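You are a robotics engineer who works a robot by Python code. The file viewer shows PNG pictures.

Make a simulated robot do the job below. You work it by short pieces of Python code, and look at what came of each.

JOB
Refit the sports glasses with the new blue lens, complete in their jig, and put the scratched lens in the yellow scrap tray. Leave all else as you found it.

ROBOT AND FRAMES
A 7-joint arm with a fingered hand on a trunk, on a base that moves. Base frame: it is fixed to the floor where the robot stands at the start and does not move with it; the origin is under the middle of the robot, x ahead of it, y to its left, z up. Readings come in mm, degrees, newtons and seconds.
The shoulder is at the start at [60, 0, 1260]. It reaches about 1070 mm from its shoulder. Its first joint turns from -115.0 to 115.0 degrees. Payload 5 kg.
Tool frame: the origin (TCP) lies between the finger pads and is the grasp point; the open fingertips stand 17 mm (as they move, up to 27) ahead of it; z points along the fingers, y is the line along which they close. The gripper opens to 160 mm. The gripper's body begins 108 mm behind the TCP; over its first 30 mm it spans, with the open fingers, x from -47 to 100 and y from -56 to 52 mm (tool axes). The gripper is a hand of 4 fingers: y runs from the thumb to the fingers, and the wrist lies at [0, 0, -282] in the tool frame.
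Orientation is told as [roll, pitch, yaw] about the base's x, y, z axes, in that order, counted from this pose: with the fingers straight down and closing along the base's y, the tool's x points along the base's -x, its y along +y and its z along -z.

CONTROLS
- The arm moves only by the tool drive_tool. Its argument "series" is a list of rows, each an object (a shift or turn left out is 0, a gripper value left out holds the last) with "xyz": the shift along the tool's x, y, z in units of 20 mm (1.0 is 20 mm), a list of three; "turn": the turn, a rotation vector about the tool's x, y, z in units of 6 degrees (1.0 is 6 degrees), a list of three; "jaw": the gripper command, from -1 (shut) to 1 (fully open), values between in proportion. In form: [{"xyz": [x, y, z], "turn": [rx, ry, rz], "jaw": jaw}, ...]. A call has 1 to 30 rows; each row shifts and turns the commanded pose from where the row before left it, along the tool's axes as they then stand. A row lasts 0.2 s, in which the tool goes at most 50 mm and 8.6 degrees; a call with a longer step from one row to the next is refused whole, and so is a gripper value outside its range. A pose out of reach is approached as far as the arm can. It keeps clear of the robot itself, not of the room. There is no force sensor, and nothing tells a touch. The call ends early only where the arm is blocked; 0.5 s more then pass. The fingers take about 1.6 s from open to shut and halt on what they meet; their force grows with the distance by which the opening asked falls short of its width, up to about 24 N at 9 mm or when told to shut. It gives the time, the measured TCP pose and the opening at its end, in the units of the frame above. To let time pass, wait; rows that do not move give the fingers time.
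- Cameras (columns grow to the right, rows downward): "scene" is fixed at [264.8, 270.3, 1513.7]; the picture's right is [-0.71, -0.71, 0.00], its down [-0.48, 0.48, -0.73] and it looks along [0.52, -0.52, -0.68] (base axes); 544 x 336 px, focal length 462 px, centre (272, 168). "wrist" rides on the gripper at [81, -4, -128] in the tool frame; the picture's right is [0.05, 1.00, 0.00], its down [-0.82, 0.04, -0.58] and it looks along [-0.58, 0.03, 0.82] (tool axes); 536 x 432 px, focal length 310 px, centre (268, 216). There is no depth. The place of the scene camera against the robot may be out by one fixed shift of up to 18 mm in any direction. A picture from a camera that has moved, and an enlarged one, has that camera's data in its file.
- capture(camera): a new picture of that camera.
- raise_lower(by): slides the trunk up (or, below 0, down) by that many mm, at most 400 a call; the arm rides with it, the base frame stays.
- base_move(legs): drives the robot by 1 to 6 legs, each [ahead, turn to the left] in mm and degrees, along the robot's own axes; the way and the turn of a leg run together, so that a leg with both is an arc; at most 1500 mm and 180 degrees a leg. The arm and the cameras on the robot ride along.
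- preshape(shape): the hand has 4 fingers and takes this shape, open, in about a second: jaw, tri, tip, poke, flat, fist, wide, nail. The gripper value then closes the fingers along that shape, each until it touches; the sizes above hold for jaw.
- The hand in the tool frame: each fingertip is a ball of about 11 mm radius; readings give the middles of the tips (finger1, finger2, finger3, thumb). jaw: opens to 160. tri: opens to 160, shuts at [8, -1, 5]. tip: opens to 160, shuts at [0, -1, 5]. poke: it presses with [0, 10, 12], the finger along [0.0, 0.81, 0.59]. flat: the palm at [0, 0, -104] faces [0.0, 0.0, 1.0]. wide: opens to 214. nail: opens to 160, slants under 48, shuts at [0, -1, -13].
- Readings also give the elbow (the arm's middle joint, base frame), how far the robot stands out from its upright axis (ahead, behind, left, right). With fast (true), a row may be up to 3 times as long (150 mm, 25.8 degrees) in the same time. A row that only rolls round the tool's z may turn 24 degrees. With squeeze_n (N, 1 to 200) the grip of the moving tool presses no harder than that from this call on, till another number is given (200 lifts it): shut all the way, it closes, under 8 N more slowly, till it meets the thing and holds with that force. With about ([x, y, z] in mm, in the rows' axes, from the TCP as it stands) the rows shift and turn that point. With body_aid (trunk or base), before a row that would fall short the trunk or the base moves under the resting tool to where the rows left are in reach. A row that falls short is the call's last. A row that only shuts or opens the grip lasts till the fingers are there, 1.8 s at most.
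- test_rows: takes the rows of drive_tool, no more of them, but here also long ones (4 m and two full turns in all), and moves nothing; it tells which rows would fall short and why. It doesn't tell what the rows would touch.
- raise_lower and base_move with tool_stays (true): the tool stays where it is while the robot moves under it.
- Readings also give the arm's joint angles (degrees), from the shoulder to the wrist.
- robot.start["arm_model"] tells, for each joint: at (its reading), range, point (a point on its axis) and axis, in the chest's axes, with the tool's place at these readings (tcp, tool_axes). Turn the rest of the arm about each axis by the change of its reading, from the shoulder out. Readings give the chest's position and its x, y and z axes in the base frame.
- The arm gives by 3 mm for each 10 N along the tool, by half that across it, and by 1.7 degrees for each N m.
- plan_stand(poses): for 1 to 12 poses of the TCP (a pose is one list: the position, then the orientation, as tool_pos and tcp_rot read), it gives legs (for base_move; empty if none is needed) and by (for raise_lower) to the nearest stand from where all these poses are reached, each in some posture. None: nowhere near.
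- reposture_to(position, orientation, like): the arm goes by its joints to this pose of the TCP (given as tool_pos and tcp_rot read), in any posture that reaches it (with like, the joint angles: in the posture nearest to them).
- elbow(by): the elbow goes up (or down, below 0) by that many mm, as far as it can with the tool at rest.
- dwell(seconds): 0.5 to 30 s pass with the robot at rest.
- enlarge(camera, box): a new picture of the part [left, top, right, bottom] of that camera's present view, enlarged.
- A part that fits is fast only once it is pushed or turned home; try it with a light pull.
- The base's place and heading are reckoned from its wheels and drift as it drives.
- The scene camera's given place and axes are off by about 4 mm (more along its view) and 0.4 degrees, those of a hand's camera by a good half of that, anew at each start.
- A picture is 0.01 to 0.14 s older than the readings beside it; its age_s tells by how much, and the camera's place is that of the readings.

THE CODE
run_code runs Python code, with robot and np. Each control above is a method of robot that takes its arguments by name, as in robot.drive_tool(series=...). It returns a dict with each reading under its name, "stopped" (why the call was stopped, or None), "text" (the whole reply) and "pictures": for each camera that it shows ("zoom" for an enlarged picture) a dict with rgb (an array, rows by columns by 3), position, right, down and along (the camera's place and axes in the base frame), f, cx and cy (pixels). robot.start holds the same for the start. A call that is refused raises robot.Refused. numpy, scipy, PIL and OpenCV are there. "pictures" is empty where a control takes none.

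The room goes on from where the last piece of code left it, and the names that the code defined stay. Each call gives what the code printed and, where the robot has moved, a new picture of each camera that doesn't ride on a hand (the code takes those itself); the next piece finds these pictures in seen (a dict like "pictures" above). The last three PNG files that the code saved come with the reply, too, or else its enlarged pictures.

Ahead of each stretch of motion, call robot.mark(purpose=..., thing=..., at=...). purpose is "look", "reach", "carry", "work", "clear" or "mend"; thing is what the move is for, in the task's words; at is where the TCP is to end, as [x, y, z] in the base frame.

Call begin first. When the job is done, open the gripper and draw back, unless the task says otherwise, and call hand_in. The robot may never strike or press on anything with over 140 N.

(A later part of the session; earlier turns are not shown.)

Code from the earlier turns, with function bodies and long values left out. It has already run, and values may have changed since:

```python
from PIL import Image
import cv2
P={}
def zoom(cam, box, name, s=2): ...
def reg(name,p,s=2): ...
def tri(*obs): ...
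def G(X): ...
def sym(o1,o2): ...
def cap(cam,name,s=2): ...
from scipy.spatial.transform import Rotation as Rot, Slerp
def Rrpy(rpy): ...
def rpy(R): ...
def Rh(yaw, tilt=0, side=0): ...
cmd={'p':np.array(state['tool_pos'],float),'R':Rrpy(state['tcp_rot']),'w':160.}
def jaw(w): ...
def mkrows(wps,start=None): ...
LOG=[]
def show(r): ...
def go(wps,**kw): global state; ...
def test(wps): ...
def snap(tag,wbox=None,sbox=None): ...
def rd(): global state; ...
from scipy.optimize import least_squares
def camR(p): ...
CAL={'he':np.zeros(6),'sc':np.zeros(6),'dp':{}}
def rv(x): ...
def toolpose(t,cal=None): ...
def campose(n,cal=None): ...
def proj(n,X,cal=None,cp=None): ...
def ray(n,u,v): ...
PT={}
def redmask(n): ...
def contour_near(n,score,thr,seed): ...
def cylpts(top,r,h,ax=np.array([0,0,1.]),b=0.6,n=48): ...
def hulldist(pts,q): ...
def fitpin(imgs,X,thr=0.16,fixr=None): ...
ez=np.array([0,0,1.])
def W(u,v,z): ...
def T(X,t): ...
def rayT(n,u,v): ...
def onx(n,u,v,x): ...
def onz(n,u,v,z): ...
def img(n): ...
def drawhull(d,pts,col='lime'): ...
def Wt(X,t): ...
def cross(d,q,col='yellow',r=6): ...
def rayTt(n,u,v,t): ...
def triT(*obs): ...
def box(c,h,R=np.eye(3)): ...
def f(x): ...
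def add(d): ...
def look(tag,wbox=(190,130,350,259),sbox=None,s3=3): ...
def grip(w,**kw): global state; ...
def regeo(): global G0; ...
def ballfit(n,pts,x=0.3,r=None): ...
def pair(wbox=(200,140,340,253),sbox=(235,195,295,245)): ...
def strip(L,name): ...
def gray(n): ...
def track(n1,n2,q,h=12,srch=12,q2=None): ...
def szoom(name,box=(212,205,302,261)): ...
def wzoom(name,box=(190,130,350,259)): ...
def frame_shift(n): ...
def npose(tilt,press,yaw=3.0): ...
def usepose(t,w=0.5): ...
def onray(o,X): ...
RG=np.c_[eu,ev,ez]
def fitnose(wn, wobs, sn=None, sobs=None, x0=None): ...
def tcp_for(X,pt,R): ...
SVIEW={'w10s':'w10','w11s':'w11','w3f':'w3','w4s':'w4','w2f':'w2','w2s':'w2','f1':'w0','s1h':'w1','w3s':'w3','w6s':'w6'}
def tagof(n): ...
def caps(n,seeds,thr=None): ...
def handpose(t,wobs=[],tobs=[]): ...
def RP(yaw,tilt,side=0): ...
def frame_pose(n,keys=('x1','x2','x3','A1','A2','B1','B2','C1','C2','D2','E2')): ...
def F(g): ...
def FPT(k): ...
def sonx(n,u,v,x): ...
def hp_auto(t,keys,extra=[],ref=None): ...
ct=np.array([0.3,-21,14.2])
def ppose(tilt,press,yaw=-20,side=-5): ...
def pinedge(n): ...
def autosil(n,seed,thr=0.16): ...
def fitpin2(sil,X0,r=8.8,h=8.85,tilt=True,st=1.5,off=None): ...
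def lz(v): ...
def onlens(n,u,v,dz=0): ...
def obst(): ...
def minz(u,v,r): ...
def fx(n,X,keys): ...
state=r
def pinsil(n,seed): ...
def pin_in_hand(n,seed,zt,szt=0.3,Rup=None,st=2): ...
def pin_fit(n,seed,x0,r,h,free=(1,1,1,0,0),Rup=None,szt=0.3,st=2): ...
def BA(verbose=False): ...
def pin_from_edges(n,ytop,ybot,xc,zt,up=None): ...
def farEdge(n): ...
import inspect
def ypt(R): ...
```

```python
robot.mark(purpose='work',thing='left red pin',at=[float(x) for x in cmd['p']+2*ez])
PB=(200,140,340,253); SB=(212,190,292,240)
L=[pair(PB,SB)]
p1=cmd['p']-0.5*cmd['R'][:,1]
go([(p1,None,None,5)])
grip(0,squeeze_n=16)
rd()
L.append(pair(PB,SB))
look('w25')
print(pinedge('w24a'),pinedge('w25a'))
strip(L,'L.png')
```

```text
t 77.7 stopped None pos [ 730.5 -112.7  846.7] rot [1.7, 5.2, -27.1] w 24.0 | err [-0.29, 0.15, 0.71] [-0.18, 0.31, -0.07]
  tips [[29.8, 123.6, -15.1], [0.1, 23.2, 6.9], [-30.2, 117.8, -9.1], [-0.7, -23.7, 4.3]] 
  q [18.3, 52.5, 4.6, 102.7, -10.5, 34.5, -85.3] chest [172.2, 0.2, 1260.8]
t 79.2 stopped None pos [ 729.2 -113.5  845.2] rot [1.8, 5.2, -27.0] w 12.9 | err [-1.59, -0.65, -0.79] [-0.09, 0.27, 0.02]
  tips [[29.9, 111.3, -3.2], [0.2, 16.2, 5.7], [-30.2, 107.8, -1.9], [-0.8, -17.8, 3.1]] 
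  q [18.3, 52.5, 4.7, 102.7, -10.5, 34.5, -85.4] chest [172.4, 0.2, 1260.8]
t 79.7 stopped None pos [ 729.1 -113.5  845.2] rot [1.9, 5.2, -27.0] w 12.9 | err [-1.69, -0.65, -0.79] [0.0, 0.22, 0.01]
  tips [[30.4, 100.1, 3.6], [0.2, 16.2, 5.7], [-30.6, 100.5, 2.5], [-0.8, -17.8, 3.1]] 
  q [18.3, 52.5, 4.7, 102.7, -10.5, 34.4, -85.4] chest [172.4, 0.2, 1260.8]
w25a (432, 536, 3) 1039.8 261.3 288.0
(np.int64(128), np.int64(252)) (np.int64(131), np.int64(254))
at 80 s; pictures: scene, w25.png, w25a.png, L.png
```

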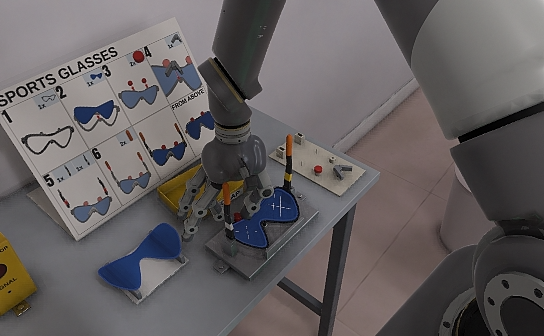

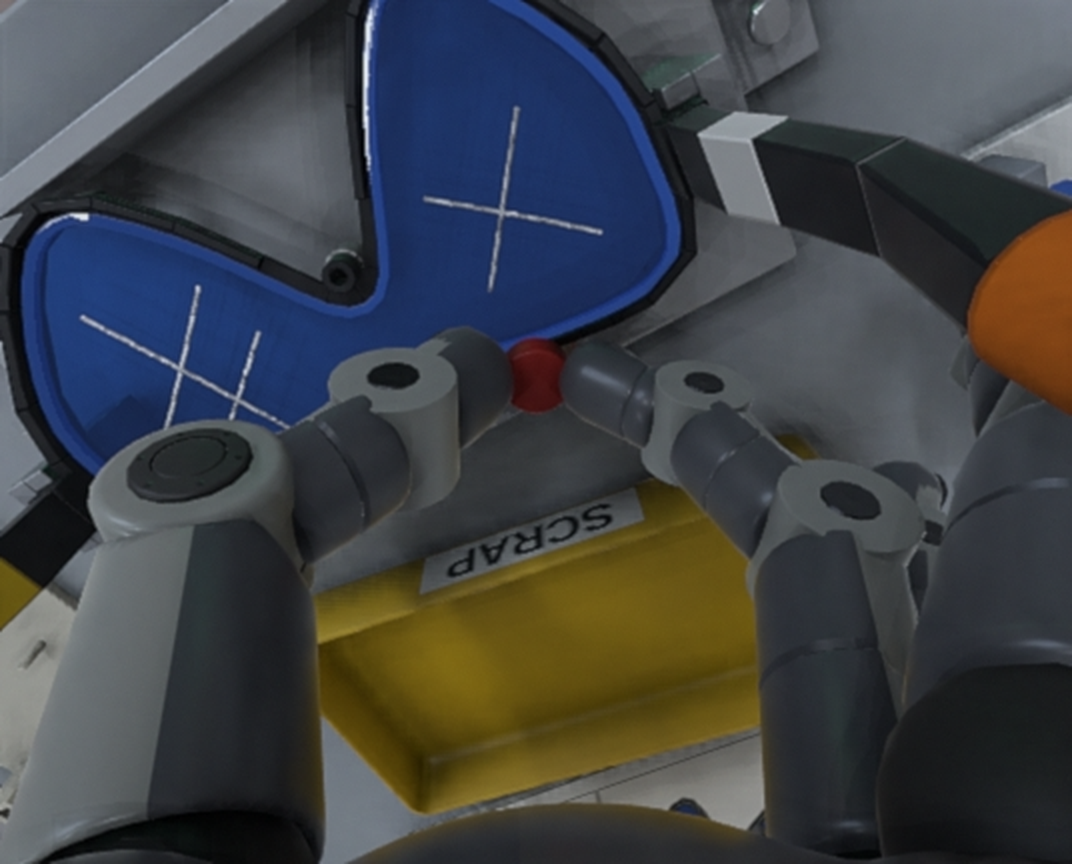

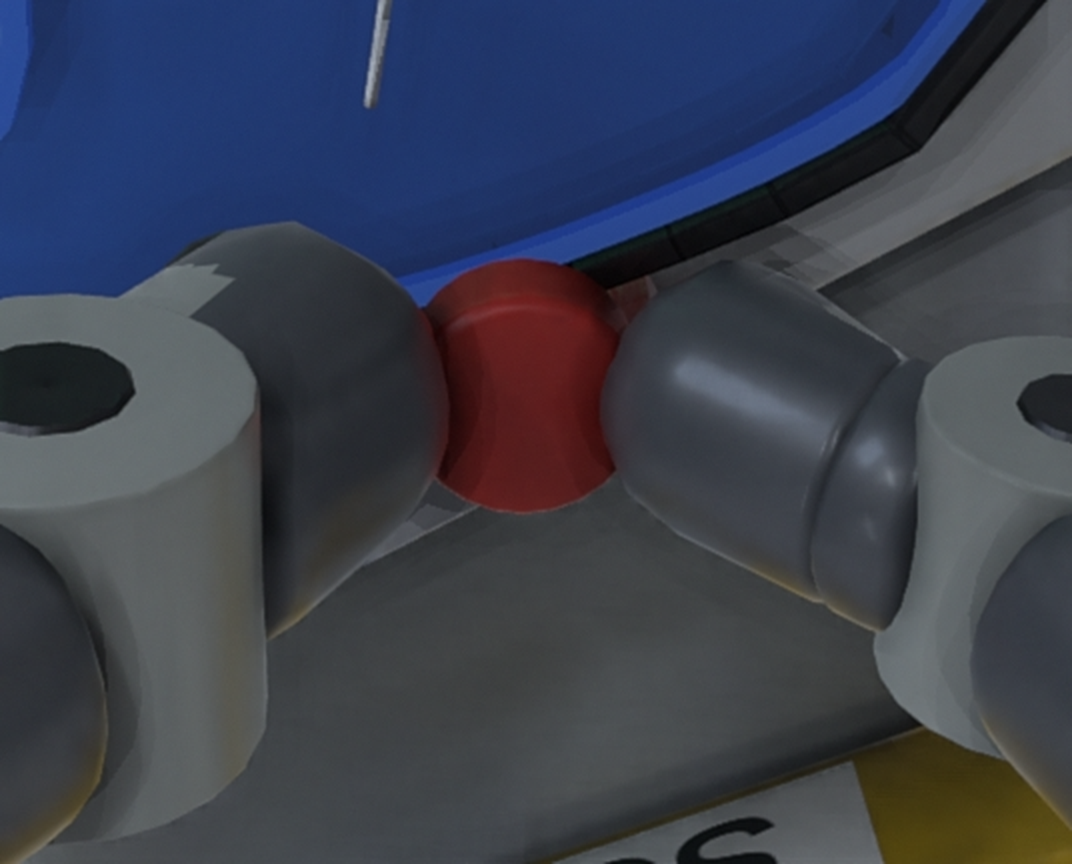

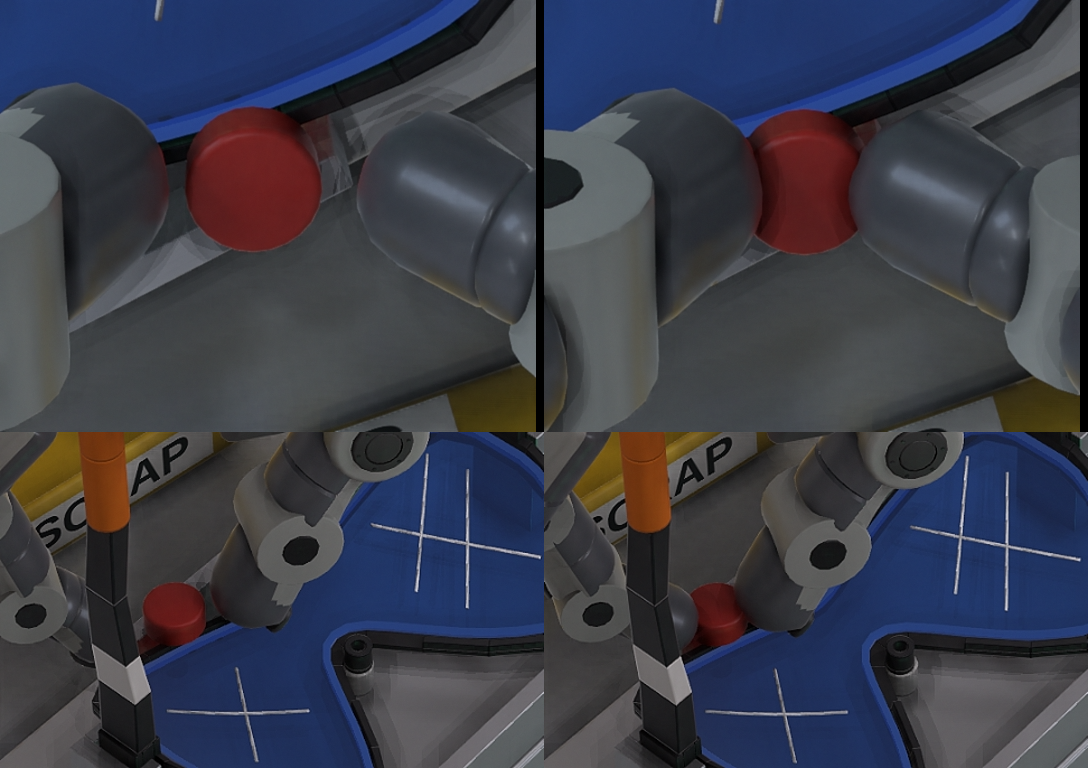

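```python
ct=np.array([0.3,-18.5,14.2]); Ct=cmd['p']+cmd['R']@ct
a=ppose(2,1.5,58,5); b=ppose(4.25,2.5,58,5); c=ppose(6.5,2.5,58,5)
go([(a[0],a[1],None,5),(b[0],b[1],None,5),(c[0],c[1],None,5)])
L.append(pair(PB,SB))
look('w26')
print(pinedge('w25a'),pinedge('w26a'))
strip(L[-2:],'L.png')
```

```text
t 80.8 stopped None pos [ 729.4 -114.7  846.2] rot [6.3, 4.9, -27.1] w 13.0 | err [-0.94, -0.71, 1.35] [-0.22, 0.0, -0.08]
  tips [[30.0, 95.1, 4.7], [0.2, 16.2, 5.7], [-29.6, 95.4, 4.5], [-0.8, -17.8, 3.1]] 
  q [24.2, 52.4, 8.9, 103.9, -8.4, 32.4, -89.3] chest [171.9, 0.1, 1260.8]
w26a (432, 536, 3) 1039.8 261.3 288.0
(np.int64(131), np.int64(254)) (np.int64(133), np.int64(255))
at 81 s; pictures: scene, w26.png, w26a.png, L.png
```

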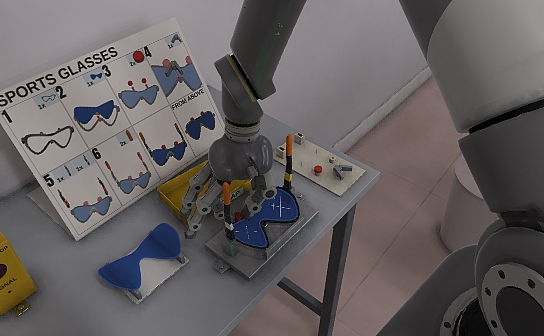

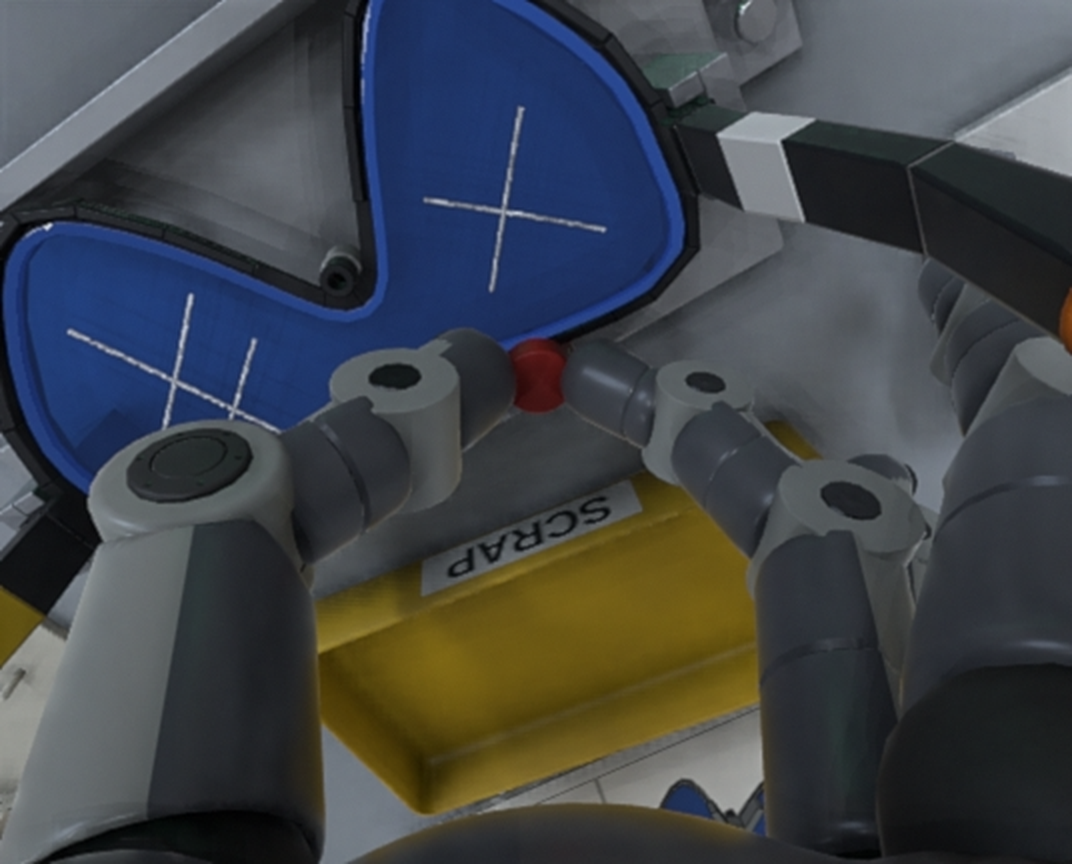

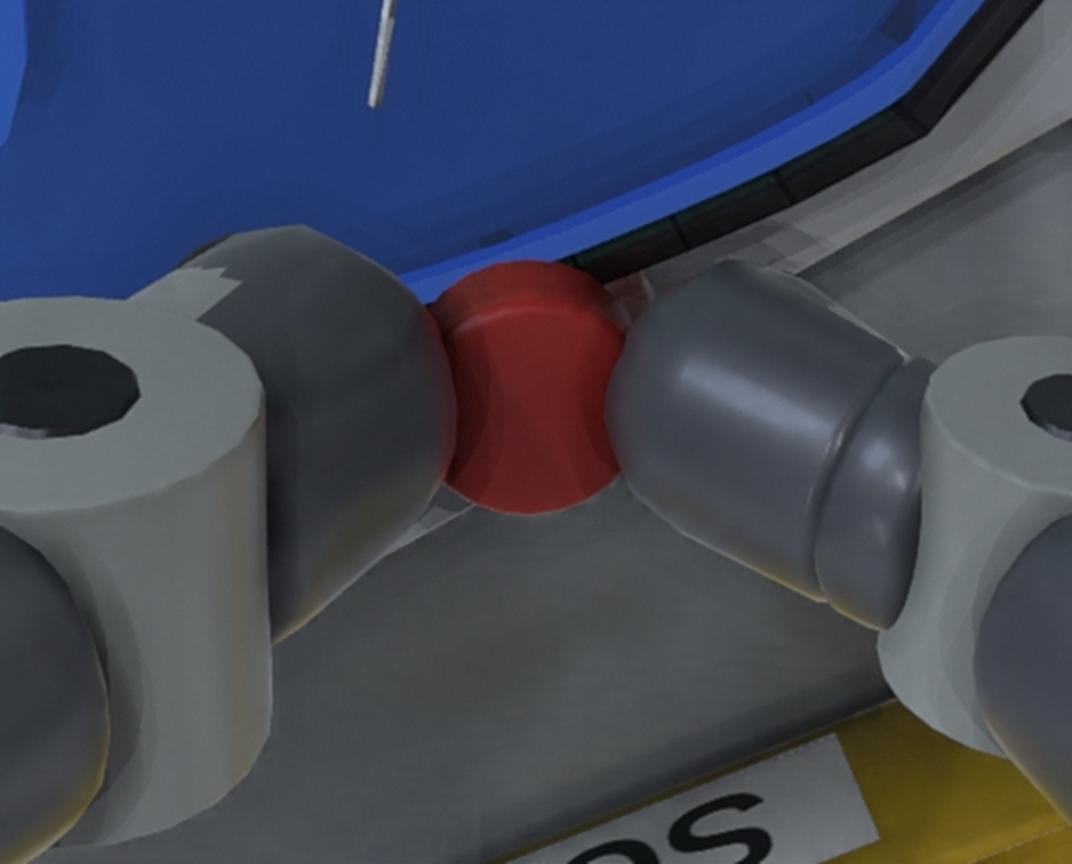

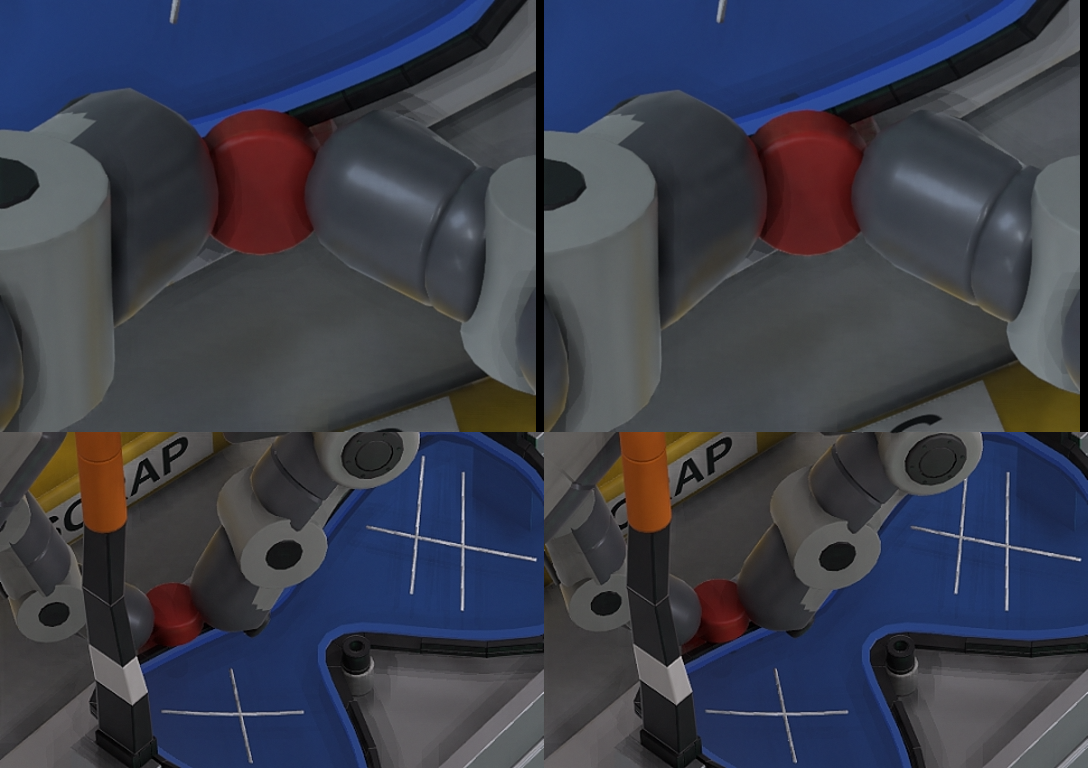

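```python
cp=np.array([0.3,-0.9,8.0]); Cp=cmd['p']+cmd['R']@cp
R2=RP(58,4.2,5); R3=RP(58,2,5)
go([(Cp-R2@cp+2.3*ez,R2,None,5),(Cp-R3@cp+3.8*ez,R3,None,5),(Cp-R3@cp+6*ez,R3,None,5)],squeeze_n=12)
L.append(pair(PB,SB))
look('w27')
print(pinedge('w26a'),pinedge('w27a'), G(cmd['p']))
strip(L[-2:],'L.png')
```

```text
t 81.8 stopped None pos [ 729.3 -114.3  850.6] rot [2.2, 5.2, -26.9] w 12.9 | err [-1.33, -0.87, -0.22] [0.27, 0.09, 0.08]
  tips [[29.9, 93.8, 4.9], [0.2, 16.2, 5.7], [-29.6, 95.4, 4.5], [-0.8, -17.8, 3.1]] 
  q [18.9, 51.9, 5.2, 103.0, -10.7, 34.7, -85.8] chest [172.2, -0.1, 1260.8]
w27a (432, 536, 3) 1039.8 261.3 288.0
(np.int64(133), np.int64(255)) (np.int64(130), np.int64(253)) [ -0.52  29.65 850.82]
at 82 s; pictures: scene, w27.png, w27a.png, L.png
```

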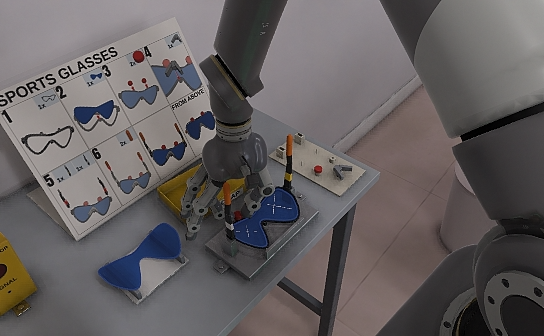

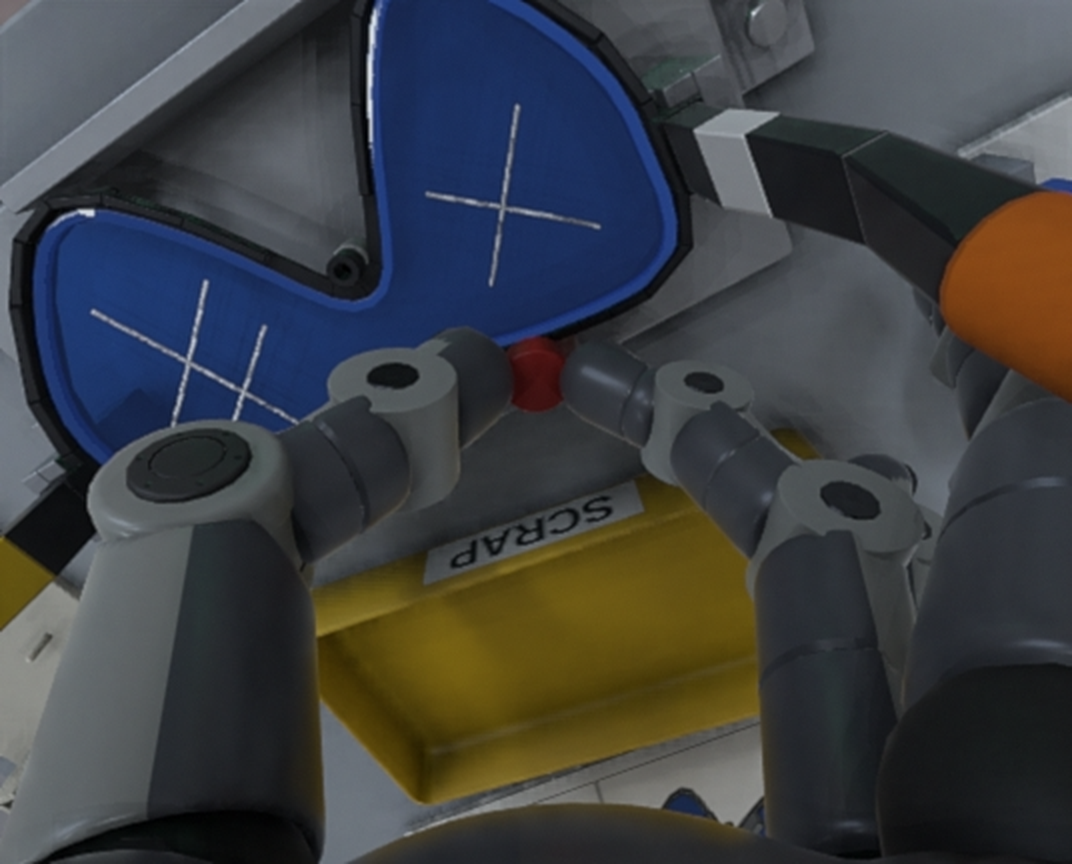

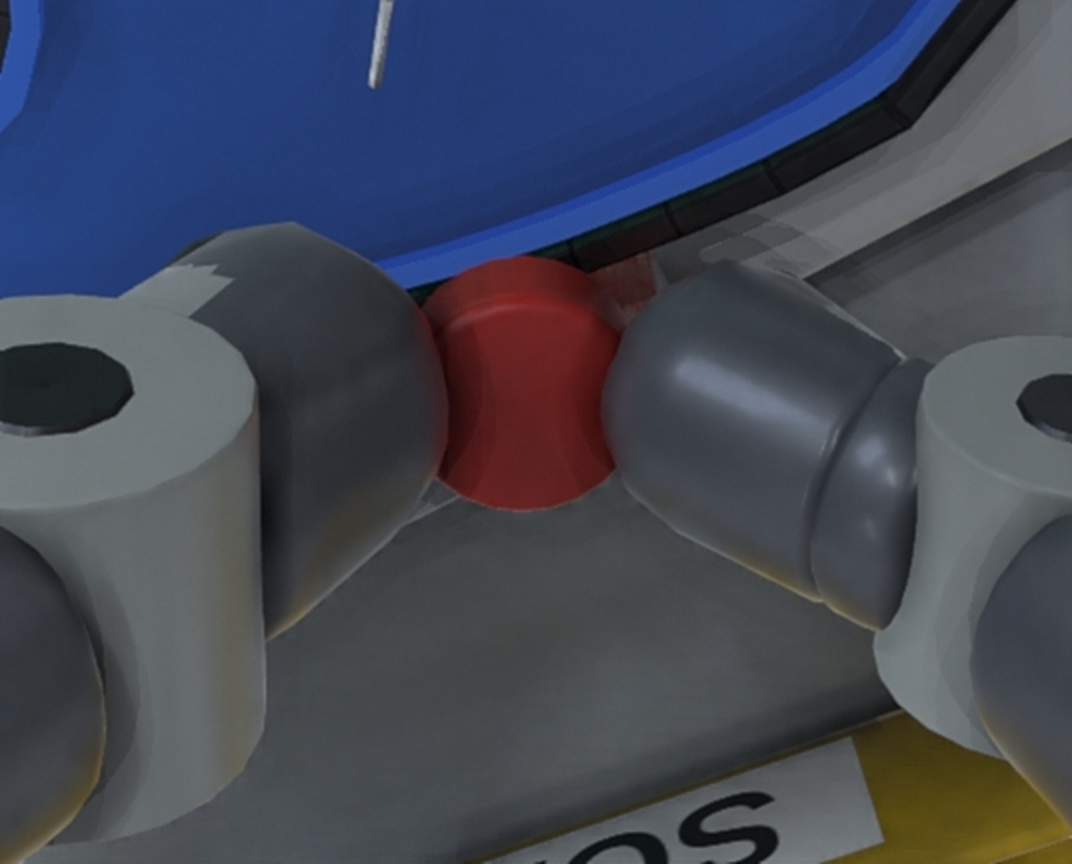

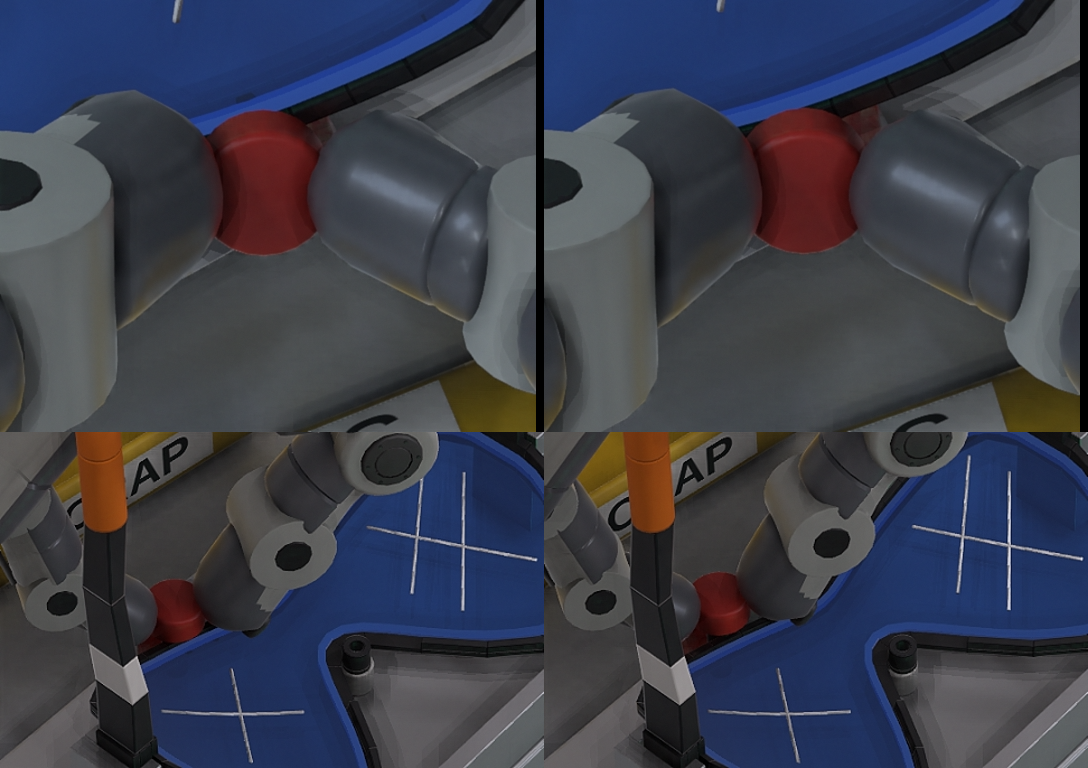

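```python
sR=G(PT['sockR']); print(sR)
RS=RP(66,2,5)
p0=cmd['p'].copy()
hov=W(sR[0]+0.5,sR[1]+0.3,856)
robot.mark(purpose='carry',thing='left red pin',at=[float(x) for x in W(sR[0],sR[1],831)])
wps=[(p0+10*ez,None,None,5),(p0+40*ez,None,None,30),(W(0,29.6,985),None,None,48),(W(0,10,1018),RP(60,2,5),None,48),(W(-8,-60,1024),RP(62,2,5),None,48),(W(-22,-200,1020),RS,None,48),(W(-28,-243,990),RS,None,48),(W(sR[0]+0.5,sR[1]+0.3,945),RS,None,48),(hov+30*ez,RS,None,40),(hov,RS,None,18)]
print(len(mkrows(wps)[0])); print(test(wps))
```

```text
[ -29.49 -252.96  821.49]
18
18 every row is in reach
fingertips at the last pose, as now bent (base frame): [[729.0, -299.0, 856.0], [731.0, -382.0, 850.0], [786.0, -318.0, 852.0], [720.0, -415.0, 852.0]]
None
at 82 s; pictures: scene
```

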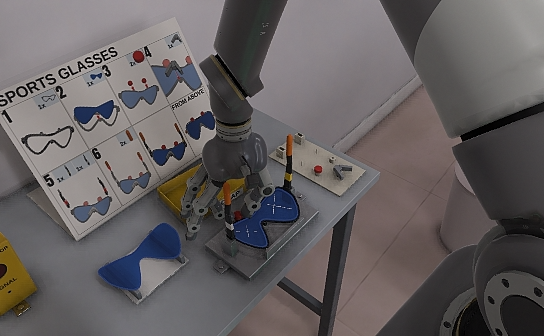

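```python
go(wps)
look('w28',sbox=(300,140,380,190)); SVIEW['w28s']='w28'; usepose('w28')
print(pinedge('w28a'), proj('w28a',PT['sockR']), proj('w28',PT['sockF']),proj('w28',PT['sockL']))
```

```text
t 85.8 stopped None pos [ 725.3 -398.4  854.1] rot [2.0, 5.2, -19.1] w 12.9 | err [-1.57, -1.26, -1.9] [0.07, 0.19, -0.1]
  tips [[29.9, 93.8, 4.9], [0.2, 16.2, 5.7], [-29.6, 95.4, 4.5], [-0.8, -17.8, 3.1]] 
  q [41.4, 63.7, 3.8, 73.5, -19.4, 56.6, -122.4] chest [173.5, -0.7, 1260.2]
w28a (432, 536, 3) 1039.8 261.3 288.0
w28s (336, 544, 3) 3101.8 -185.0 188.2
(np.int64(131), np.int64(255)) [507.79 243.14] [579.88 167.98] [717.85 260.93]
at 86 s; pictures: scene, w28.png, w28a.png, w28s.png
```

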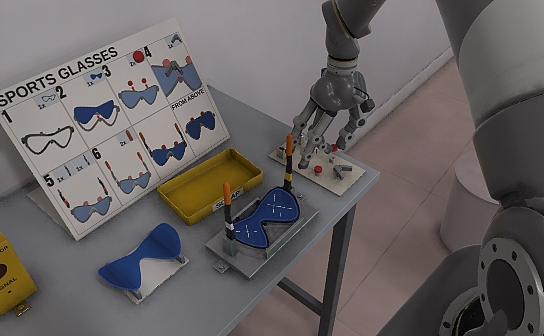

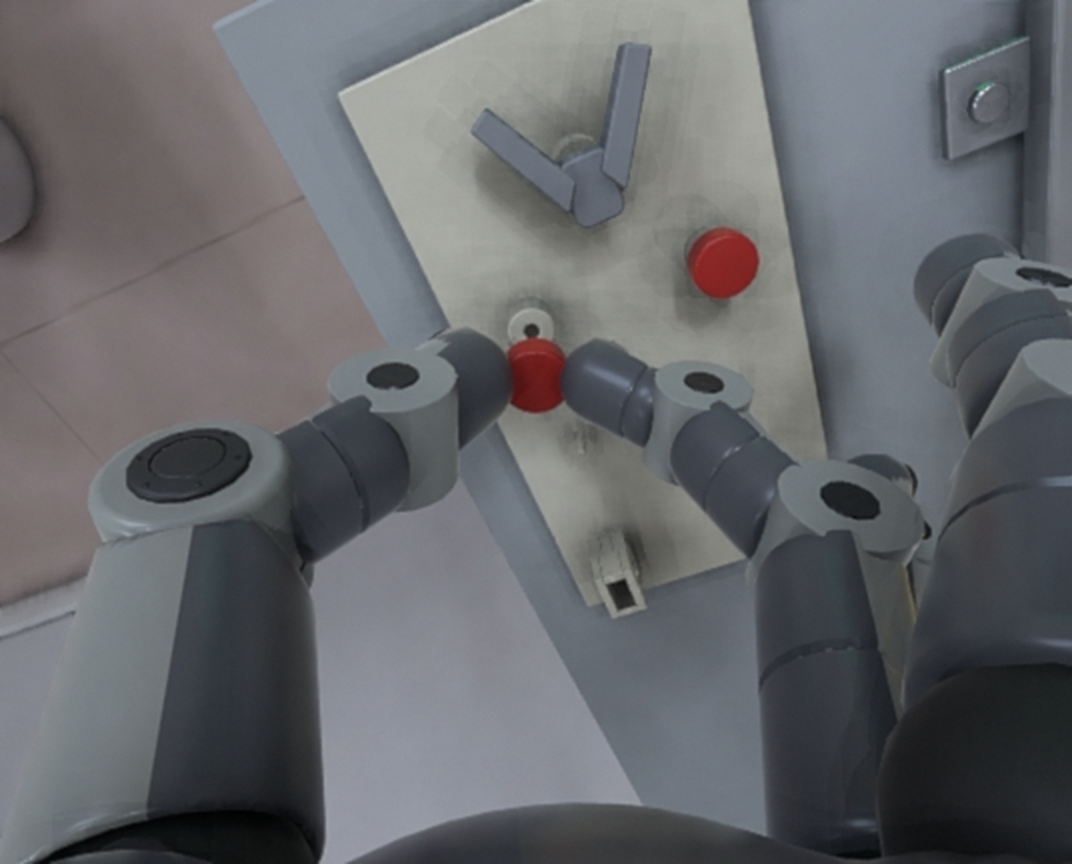

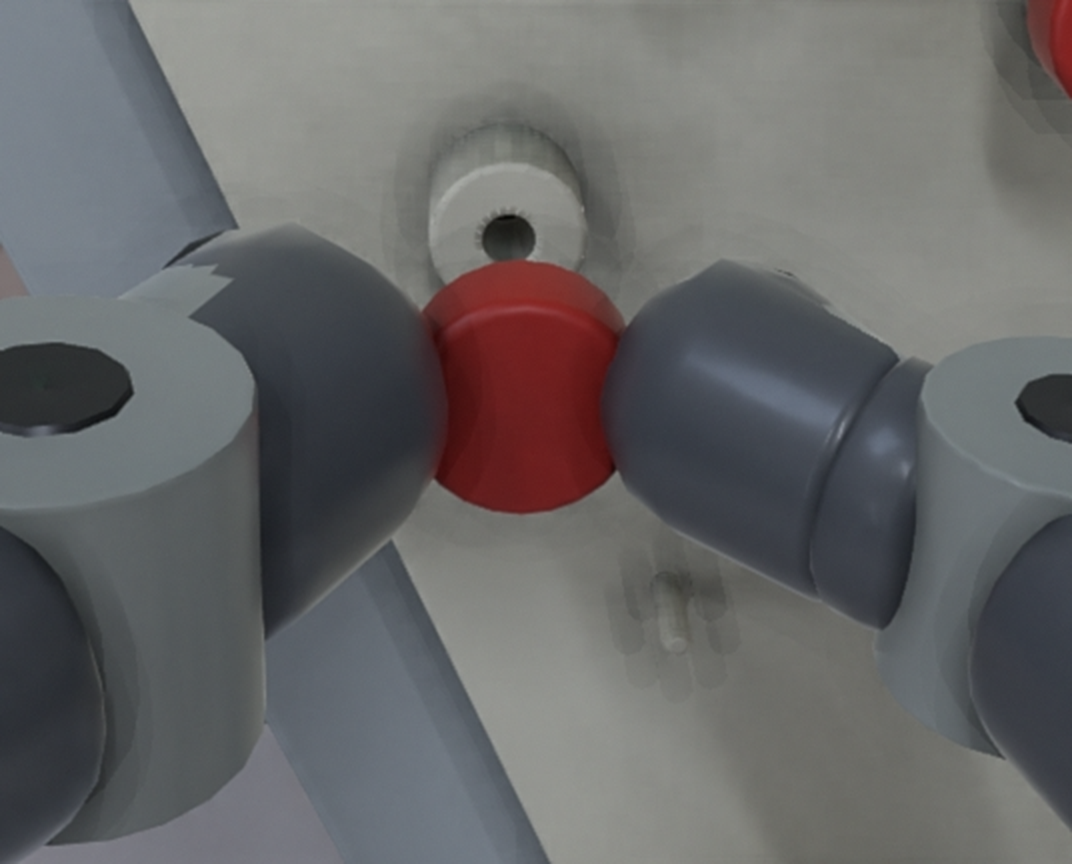

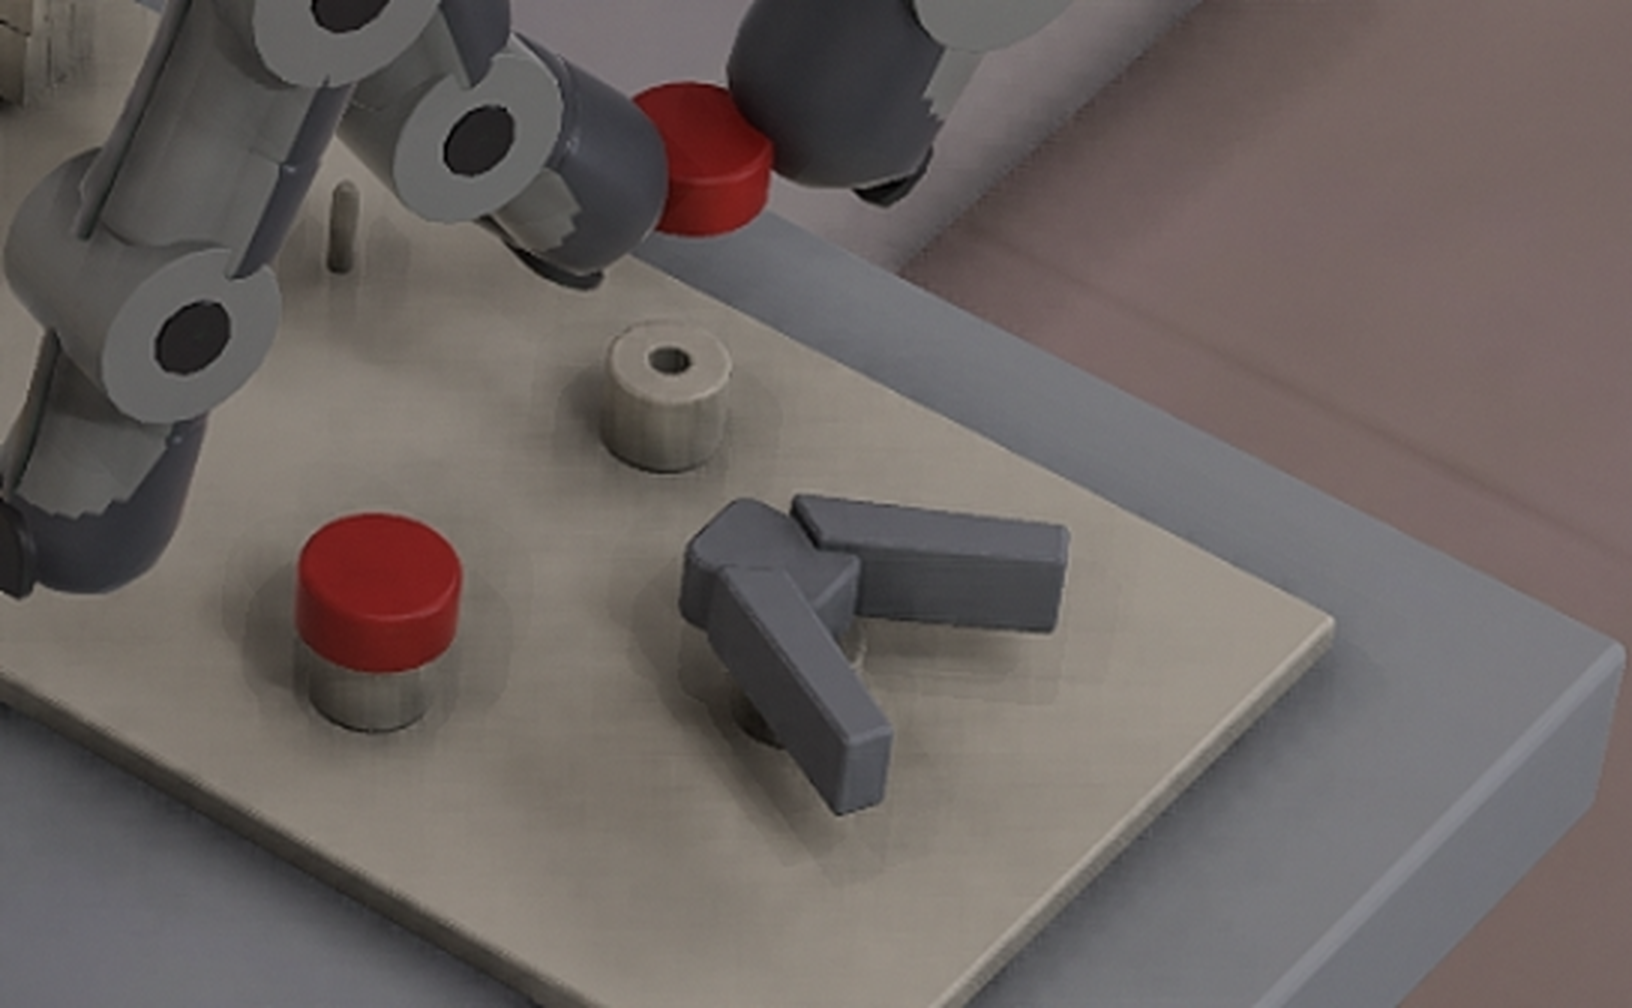

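```python
h=caps('w28a',[(508,238,25)])[0]; hs=caps('w28s',[(669,360,17)]); fc=caps('w28s',[(479,141,35)])[0]; print(h,hs,fc,proj('w28s',PT['sockR']), PT['T:f2cap'], caps('w28',[(703,382,16)]))
handpose('w28',wobs=[('sockR','w28a',*h)],tobs=[('T:f2cap','w28s',*fc)])
def redsil(n,box,thr=0.2):
    sc=cv2.resize(redmask(n),None,fx=P[n]['s'],fy=P[n]['s'],interpolation=cv2.INTER_CUBIC)
    m=np.zeros_like(sc,np.uint8); x0,y0,x1,y1=box; m[y0:y1,x0:x1]=sc[y0:y1,x0:x1]>thr
    c=max(cv2.findContours(m,cv2.RETR_EXTERNAL,cv2.CHAIN_APPROX_NONE)[0],key=len)[:,0]+0.5
    return c
cw=redsil('w28a',(400,240,650,540)); cw=cw[(cw[:,1]<300)|(cw[:,1]>487)][::8]
cs=redsil('w28s',(620,60,790,250)); cs=cs[((cs[:,1]<95)&(cs[:,0]<722)&(cs[:,0]>645))|((cs[:,1]>190)&(cs[:,0]>670))][::5]
x=fitpin2({'w28a':cw,'w28s':cs},Wt([0,-1,0],'w28'),st=2.0)
ax=RG@rv([x[3],x[4],0])@ez
print('stem tip',G(x[:3]-14*ax),'sock',sR,'pin in tool',T(x[:3],'w28'))
```

```text
(508.6, 249.7) [(670.9, 361.2)] (479.2, 140.9) [670.07 361.84] [ 10.67  34.74 -15.64] [(704.2, 382.8)]
w28 hand [ -29.61 -252.95  854.73] cmd [ -28.99 -252.66  856.  ] drot [-0.09  0.44 -0.3 ] res [-3.  -3.8  5.5  2.7]
top [ -28.42 -252.62  855.37] rot [-2.61 10.93] off [0. 0.] rms 2.697027035669887 sd [0.09 0.13 0.11 1.02 0.95]
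stem tip [ -31.07 -253.26  841.64] sock [ -29.49 -252.96  821.49] pin in tool [-0.89  0.81 -0.71]
at 86 s; pictures: none, as the robot has not moved
```

```python
CAL['dp'].pop('w28',None)
handpose('w28',wobs=[('sockR','w28a',508.5,238.0)],tobs=[('T:f2cap','w28s',*fc)])
x=fitpin2({'w28a':cw,'w28s':cs},Wt([0,-1,0],'w28'),st=2.0)
x0=fitpin2({'w28a':cw,'w28s':cs},Wt([0,-1,0],'w28'),tilt=False)
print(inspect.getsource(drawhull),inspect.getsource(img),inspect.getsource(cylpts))
def ovl(n,X,box,name,pts=None):
    im=np.array(Image.open(n+'.png').convert('RGB')); im=cv2.resize(im,None,fx=3,fy=3,interpolation=cv2.INTER_CUBIC)
    for Y,c in X:
        q=(proj(n,Y)*3).astype(np.int32); cv2.polylines(im,[cv2.convexHull(q)],True,c,1)
    if pts is not None:
        for q in pts: cv2.circle(im,(int(q[0]*3),int(q[1]*3)),2,(255,255,0),-1)
    return im[box[1]*3:box[3]*3,box[0]*3:box[2]*3]
ax=RG@rv([x[3],x[4],0])@ez
XX=[(cylpts(x[:3],8.8,8.85,ax),(0,255,0)),(cylpts(x0[:3],8.8,8.85,ez),(0,255,255))]
A=ovl('w28a',XX,(380,240,660,530),'',cw); B=ovl('w28s',XX,(590,20,830,310),'',cs)
strip([A,B],'L.png')
```

```text
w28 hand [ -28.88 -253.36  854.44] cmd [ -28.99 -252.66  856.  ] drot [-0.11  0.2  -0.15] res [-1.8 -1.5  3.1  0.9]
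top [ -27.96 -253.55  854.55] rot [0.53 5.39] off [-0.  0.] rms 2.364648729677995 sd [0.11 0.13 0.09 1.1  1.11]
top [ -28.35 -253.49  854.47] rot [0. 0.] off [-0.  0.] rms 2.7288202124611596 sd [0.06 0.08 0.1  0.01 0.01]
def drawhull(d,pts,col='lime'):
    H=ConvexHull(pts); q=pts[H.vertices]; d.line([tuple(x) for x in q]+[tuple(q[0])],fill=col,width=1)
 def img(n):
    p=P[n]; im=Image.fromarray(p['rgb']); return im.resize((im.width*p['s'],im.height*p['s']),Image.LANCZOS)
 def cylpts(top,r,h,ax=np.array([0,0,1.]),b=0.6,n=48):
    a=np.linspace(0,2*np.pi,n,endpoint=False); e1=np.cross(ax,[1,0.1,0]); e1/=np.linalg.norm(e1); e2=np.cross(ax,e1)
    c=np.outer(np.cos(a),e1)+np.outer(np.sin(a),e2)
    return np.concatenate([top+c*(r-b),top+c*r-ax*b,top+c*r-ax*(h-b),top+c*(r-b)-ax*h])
at 86 s; pictures: L.png
```

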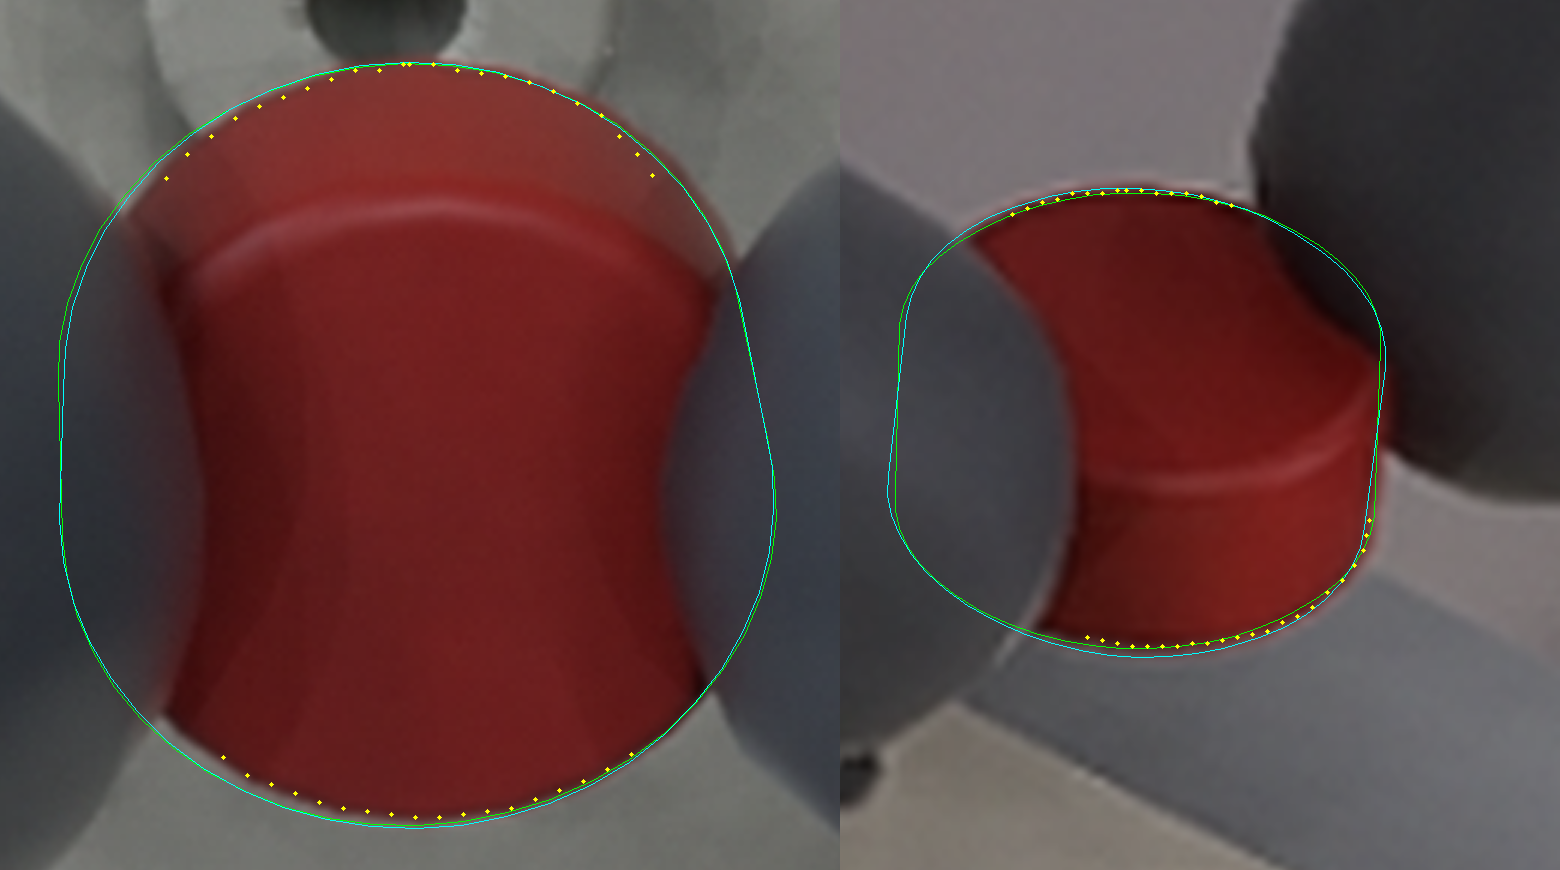

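```python
g=G(cmd['p']); tu,tv=g[0]-1.1,g[1]+0.45
go([(W(tu,tv,842),None,None,8),(W(tu,tv,834.0),None,None,3)])
look('w29',sbox=(300,140,380,190)); SVIEW['w29s']='w29'; usepose('w29')
print(pinedge('w28a'),pinedge('w29a'),farEdge('w28a'),farEdge('w29a'))
```

```text
t 87.0 stopped None pos [ 725.4 -398.5  833.3] rot [2.0, 5.2, -19.1] w 12.9 | err [-0.33, -1.71, -0.7] [0.07, 0.19, -0.1]
  tips [[29.9, 93.8, 4.9], [0.2, 16.2, 5.7], [-29.6, 95.4, 4.5], [-0.8, -17.8, 3.1]] 
  q [41.5, 66.0, 3.9, 72.6, -19.1, 54.9, -121.9] chest [173.9, -1.0, 1260.2]
w29a (432, 536, 3) 1039.8 261.3 288.0
w29s (336, 544, 3) 3101.8 -185.0 188.2
(np.int64(131), np.int64(255)) (np.int64(132), np.int64(255)) 255.43 255.51
at 87 s; pictures: scene, w29.png, w29a.png, w29s.png
```

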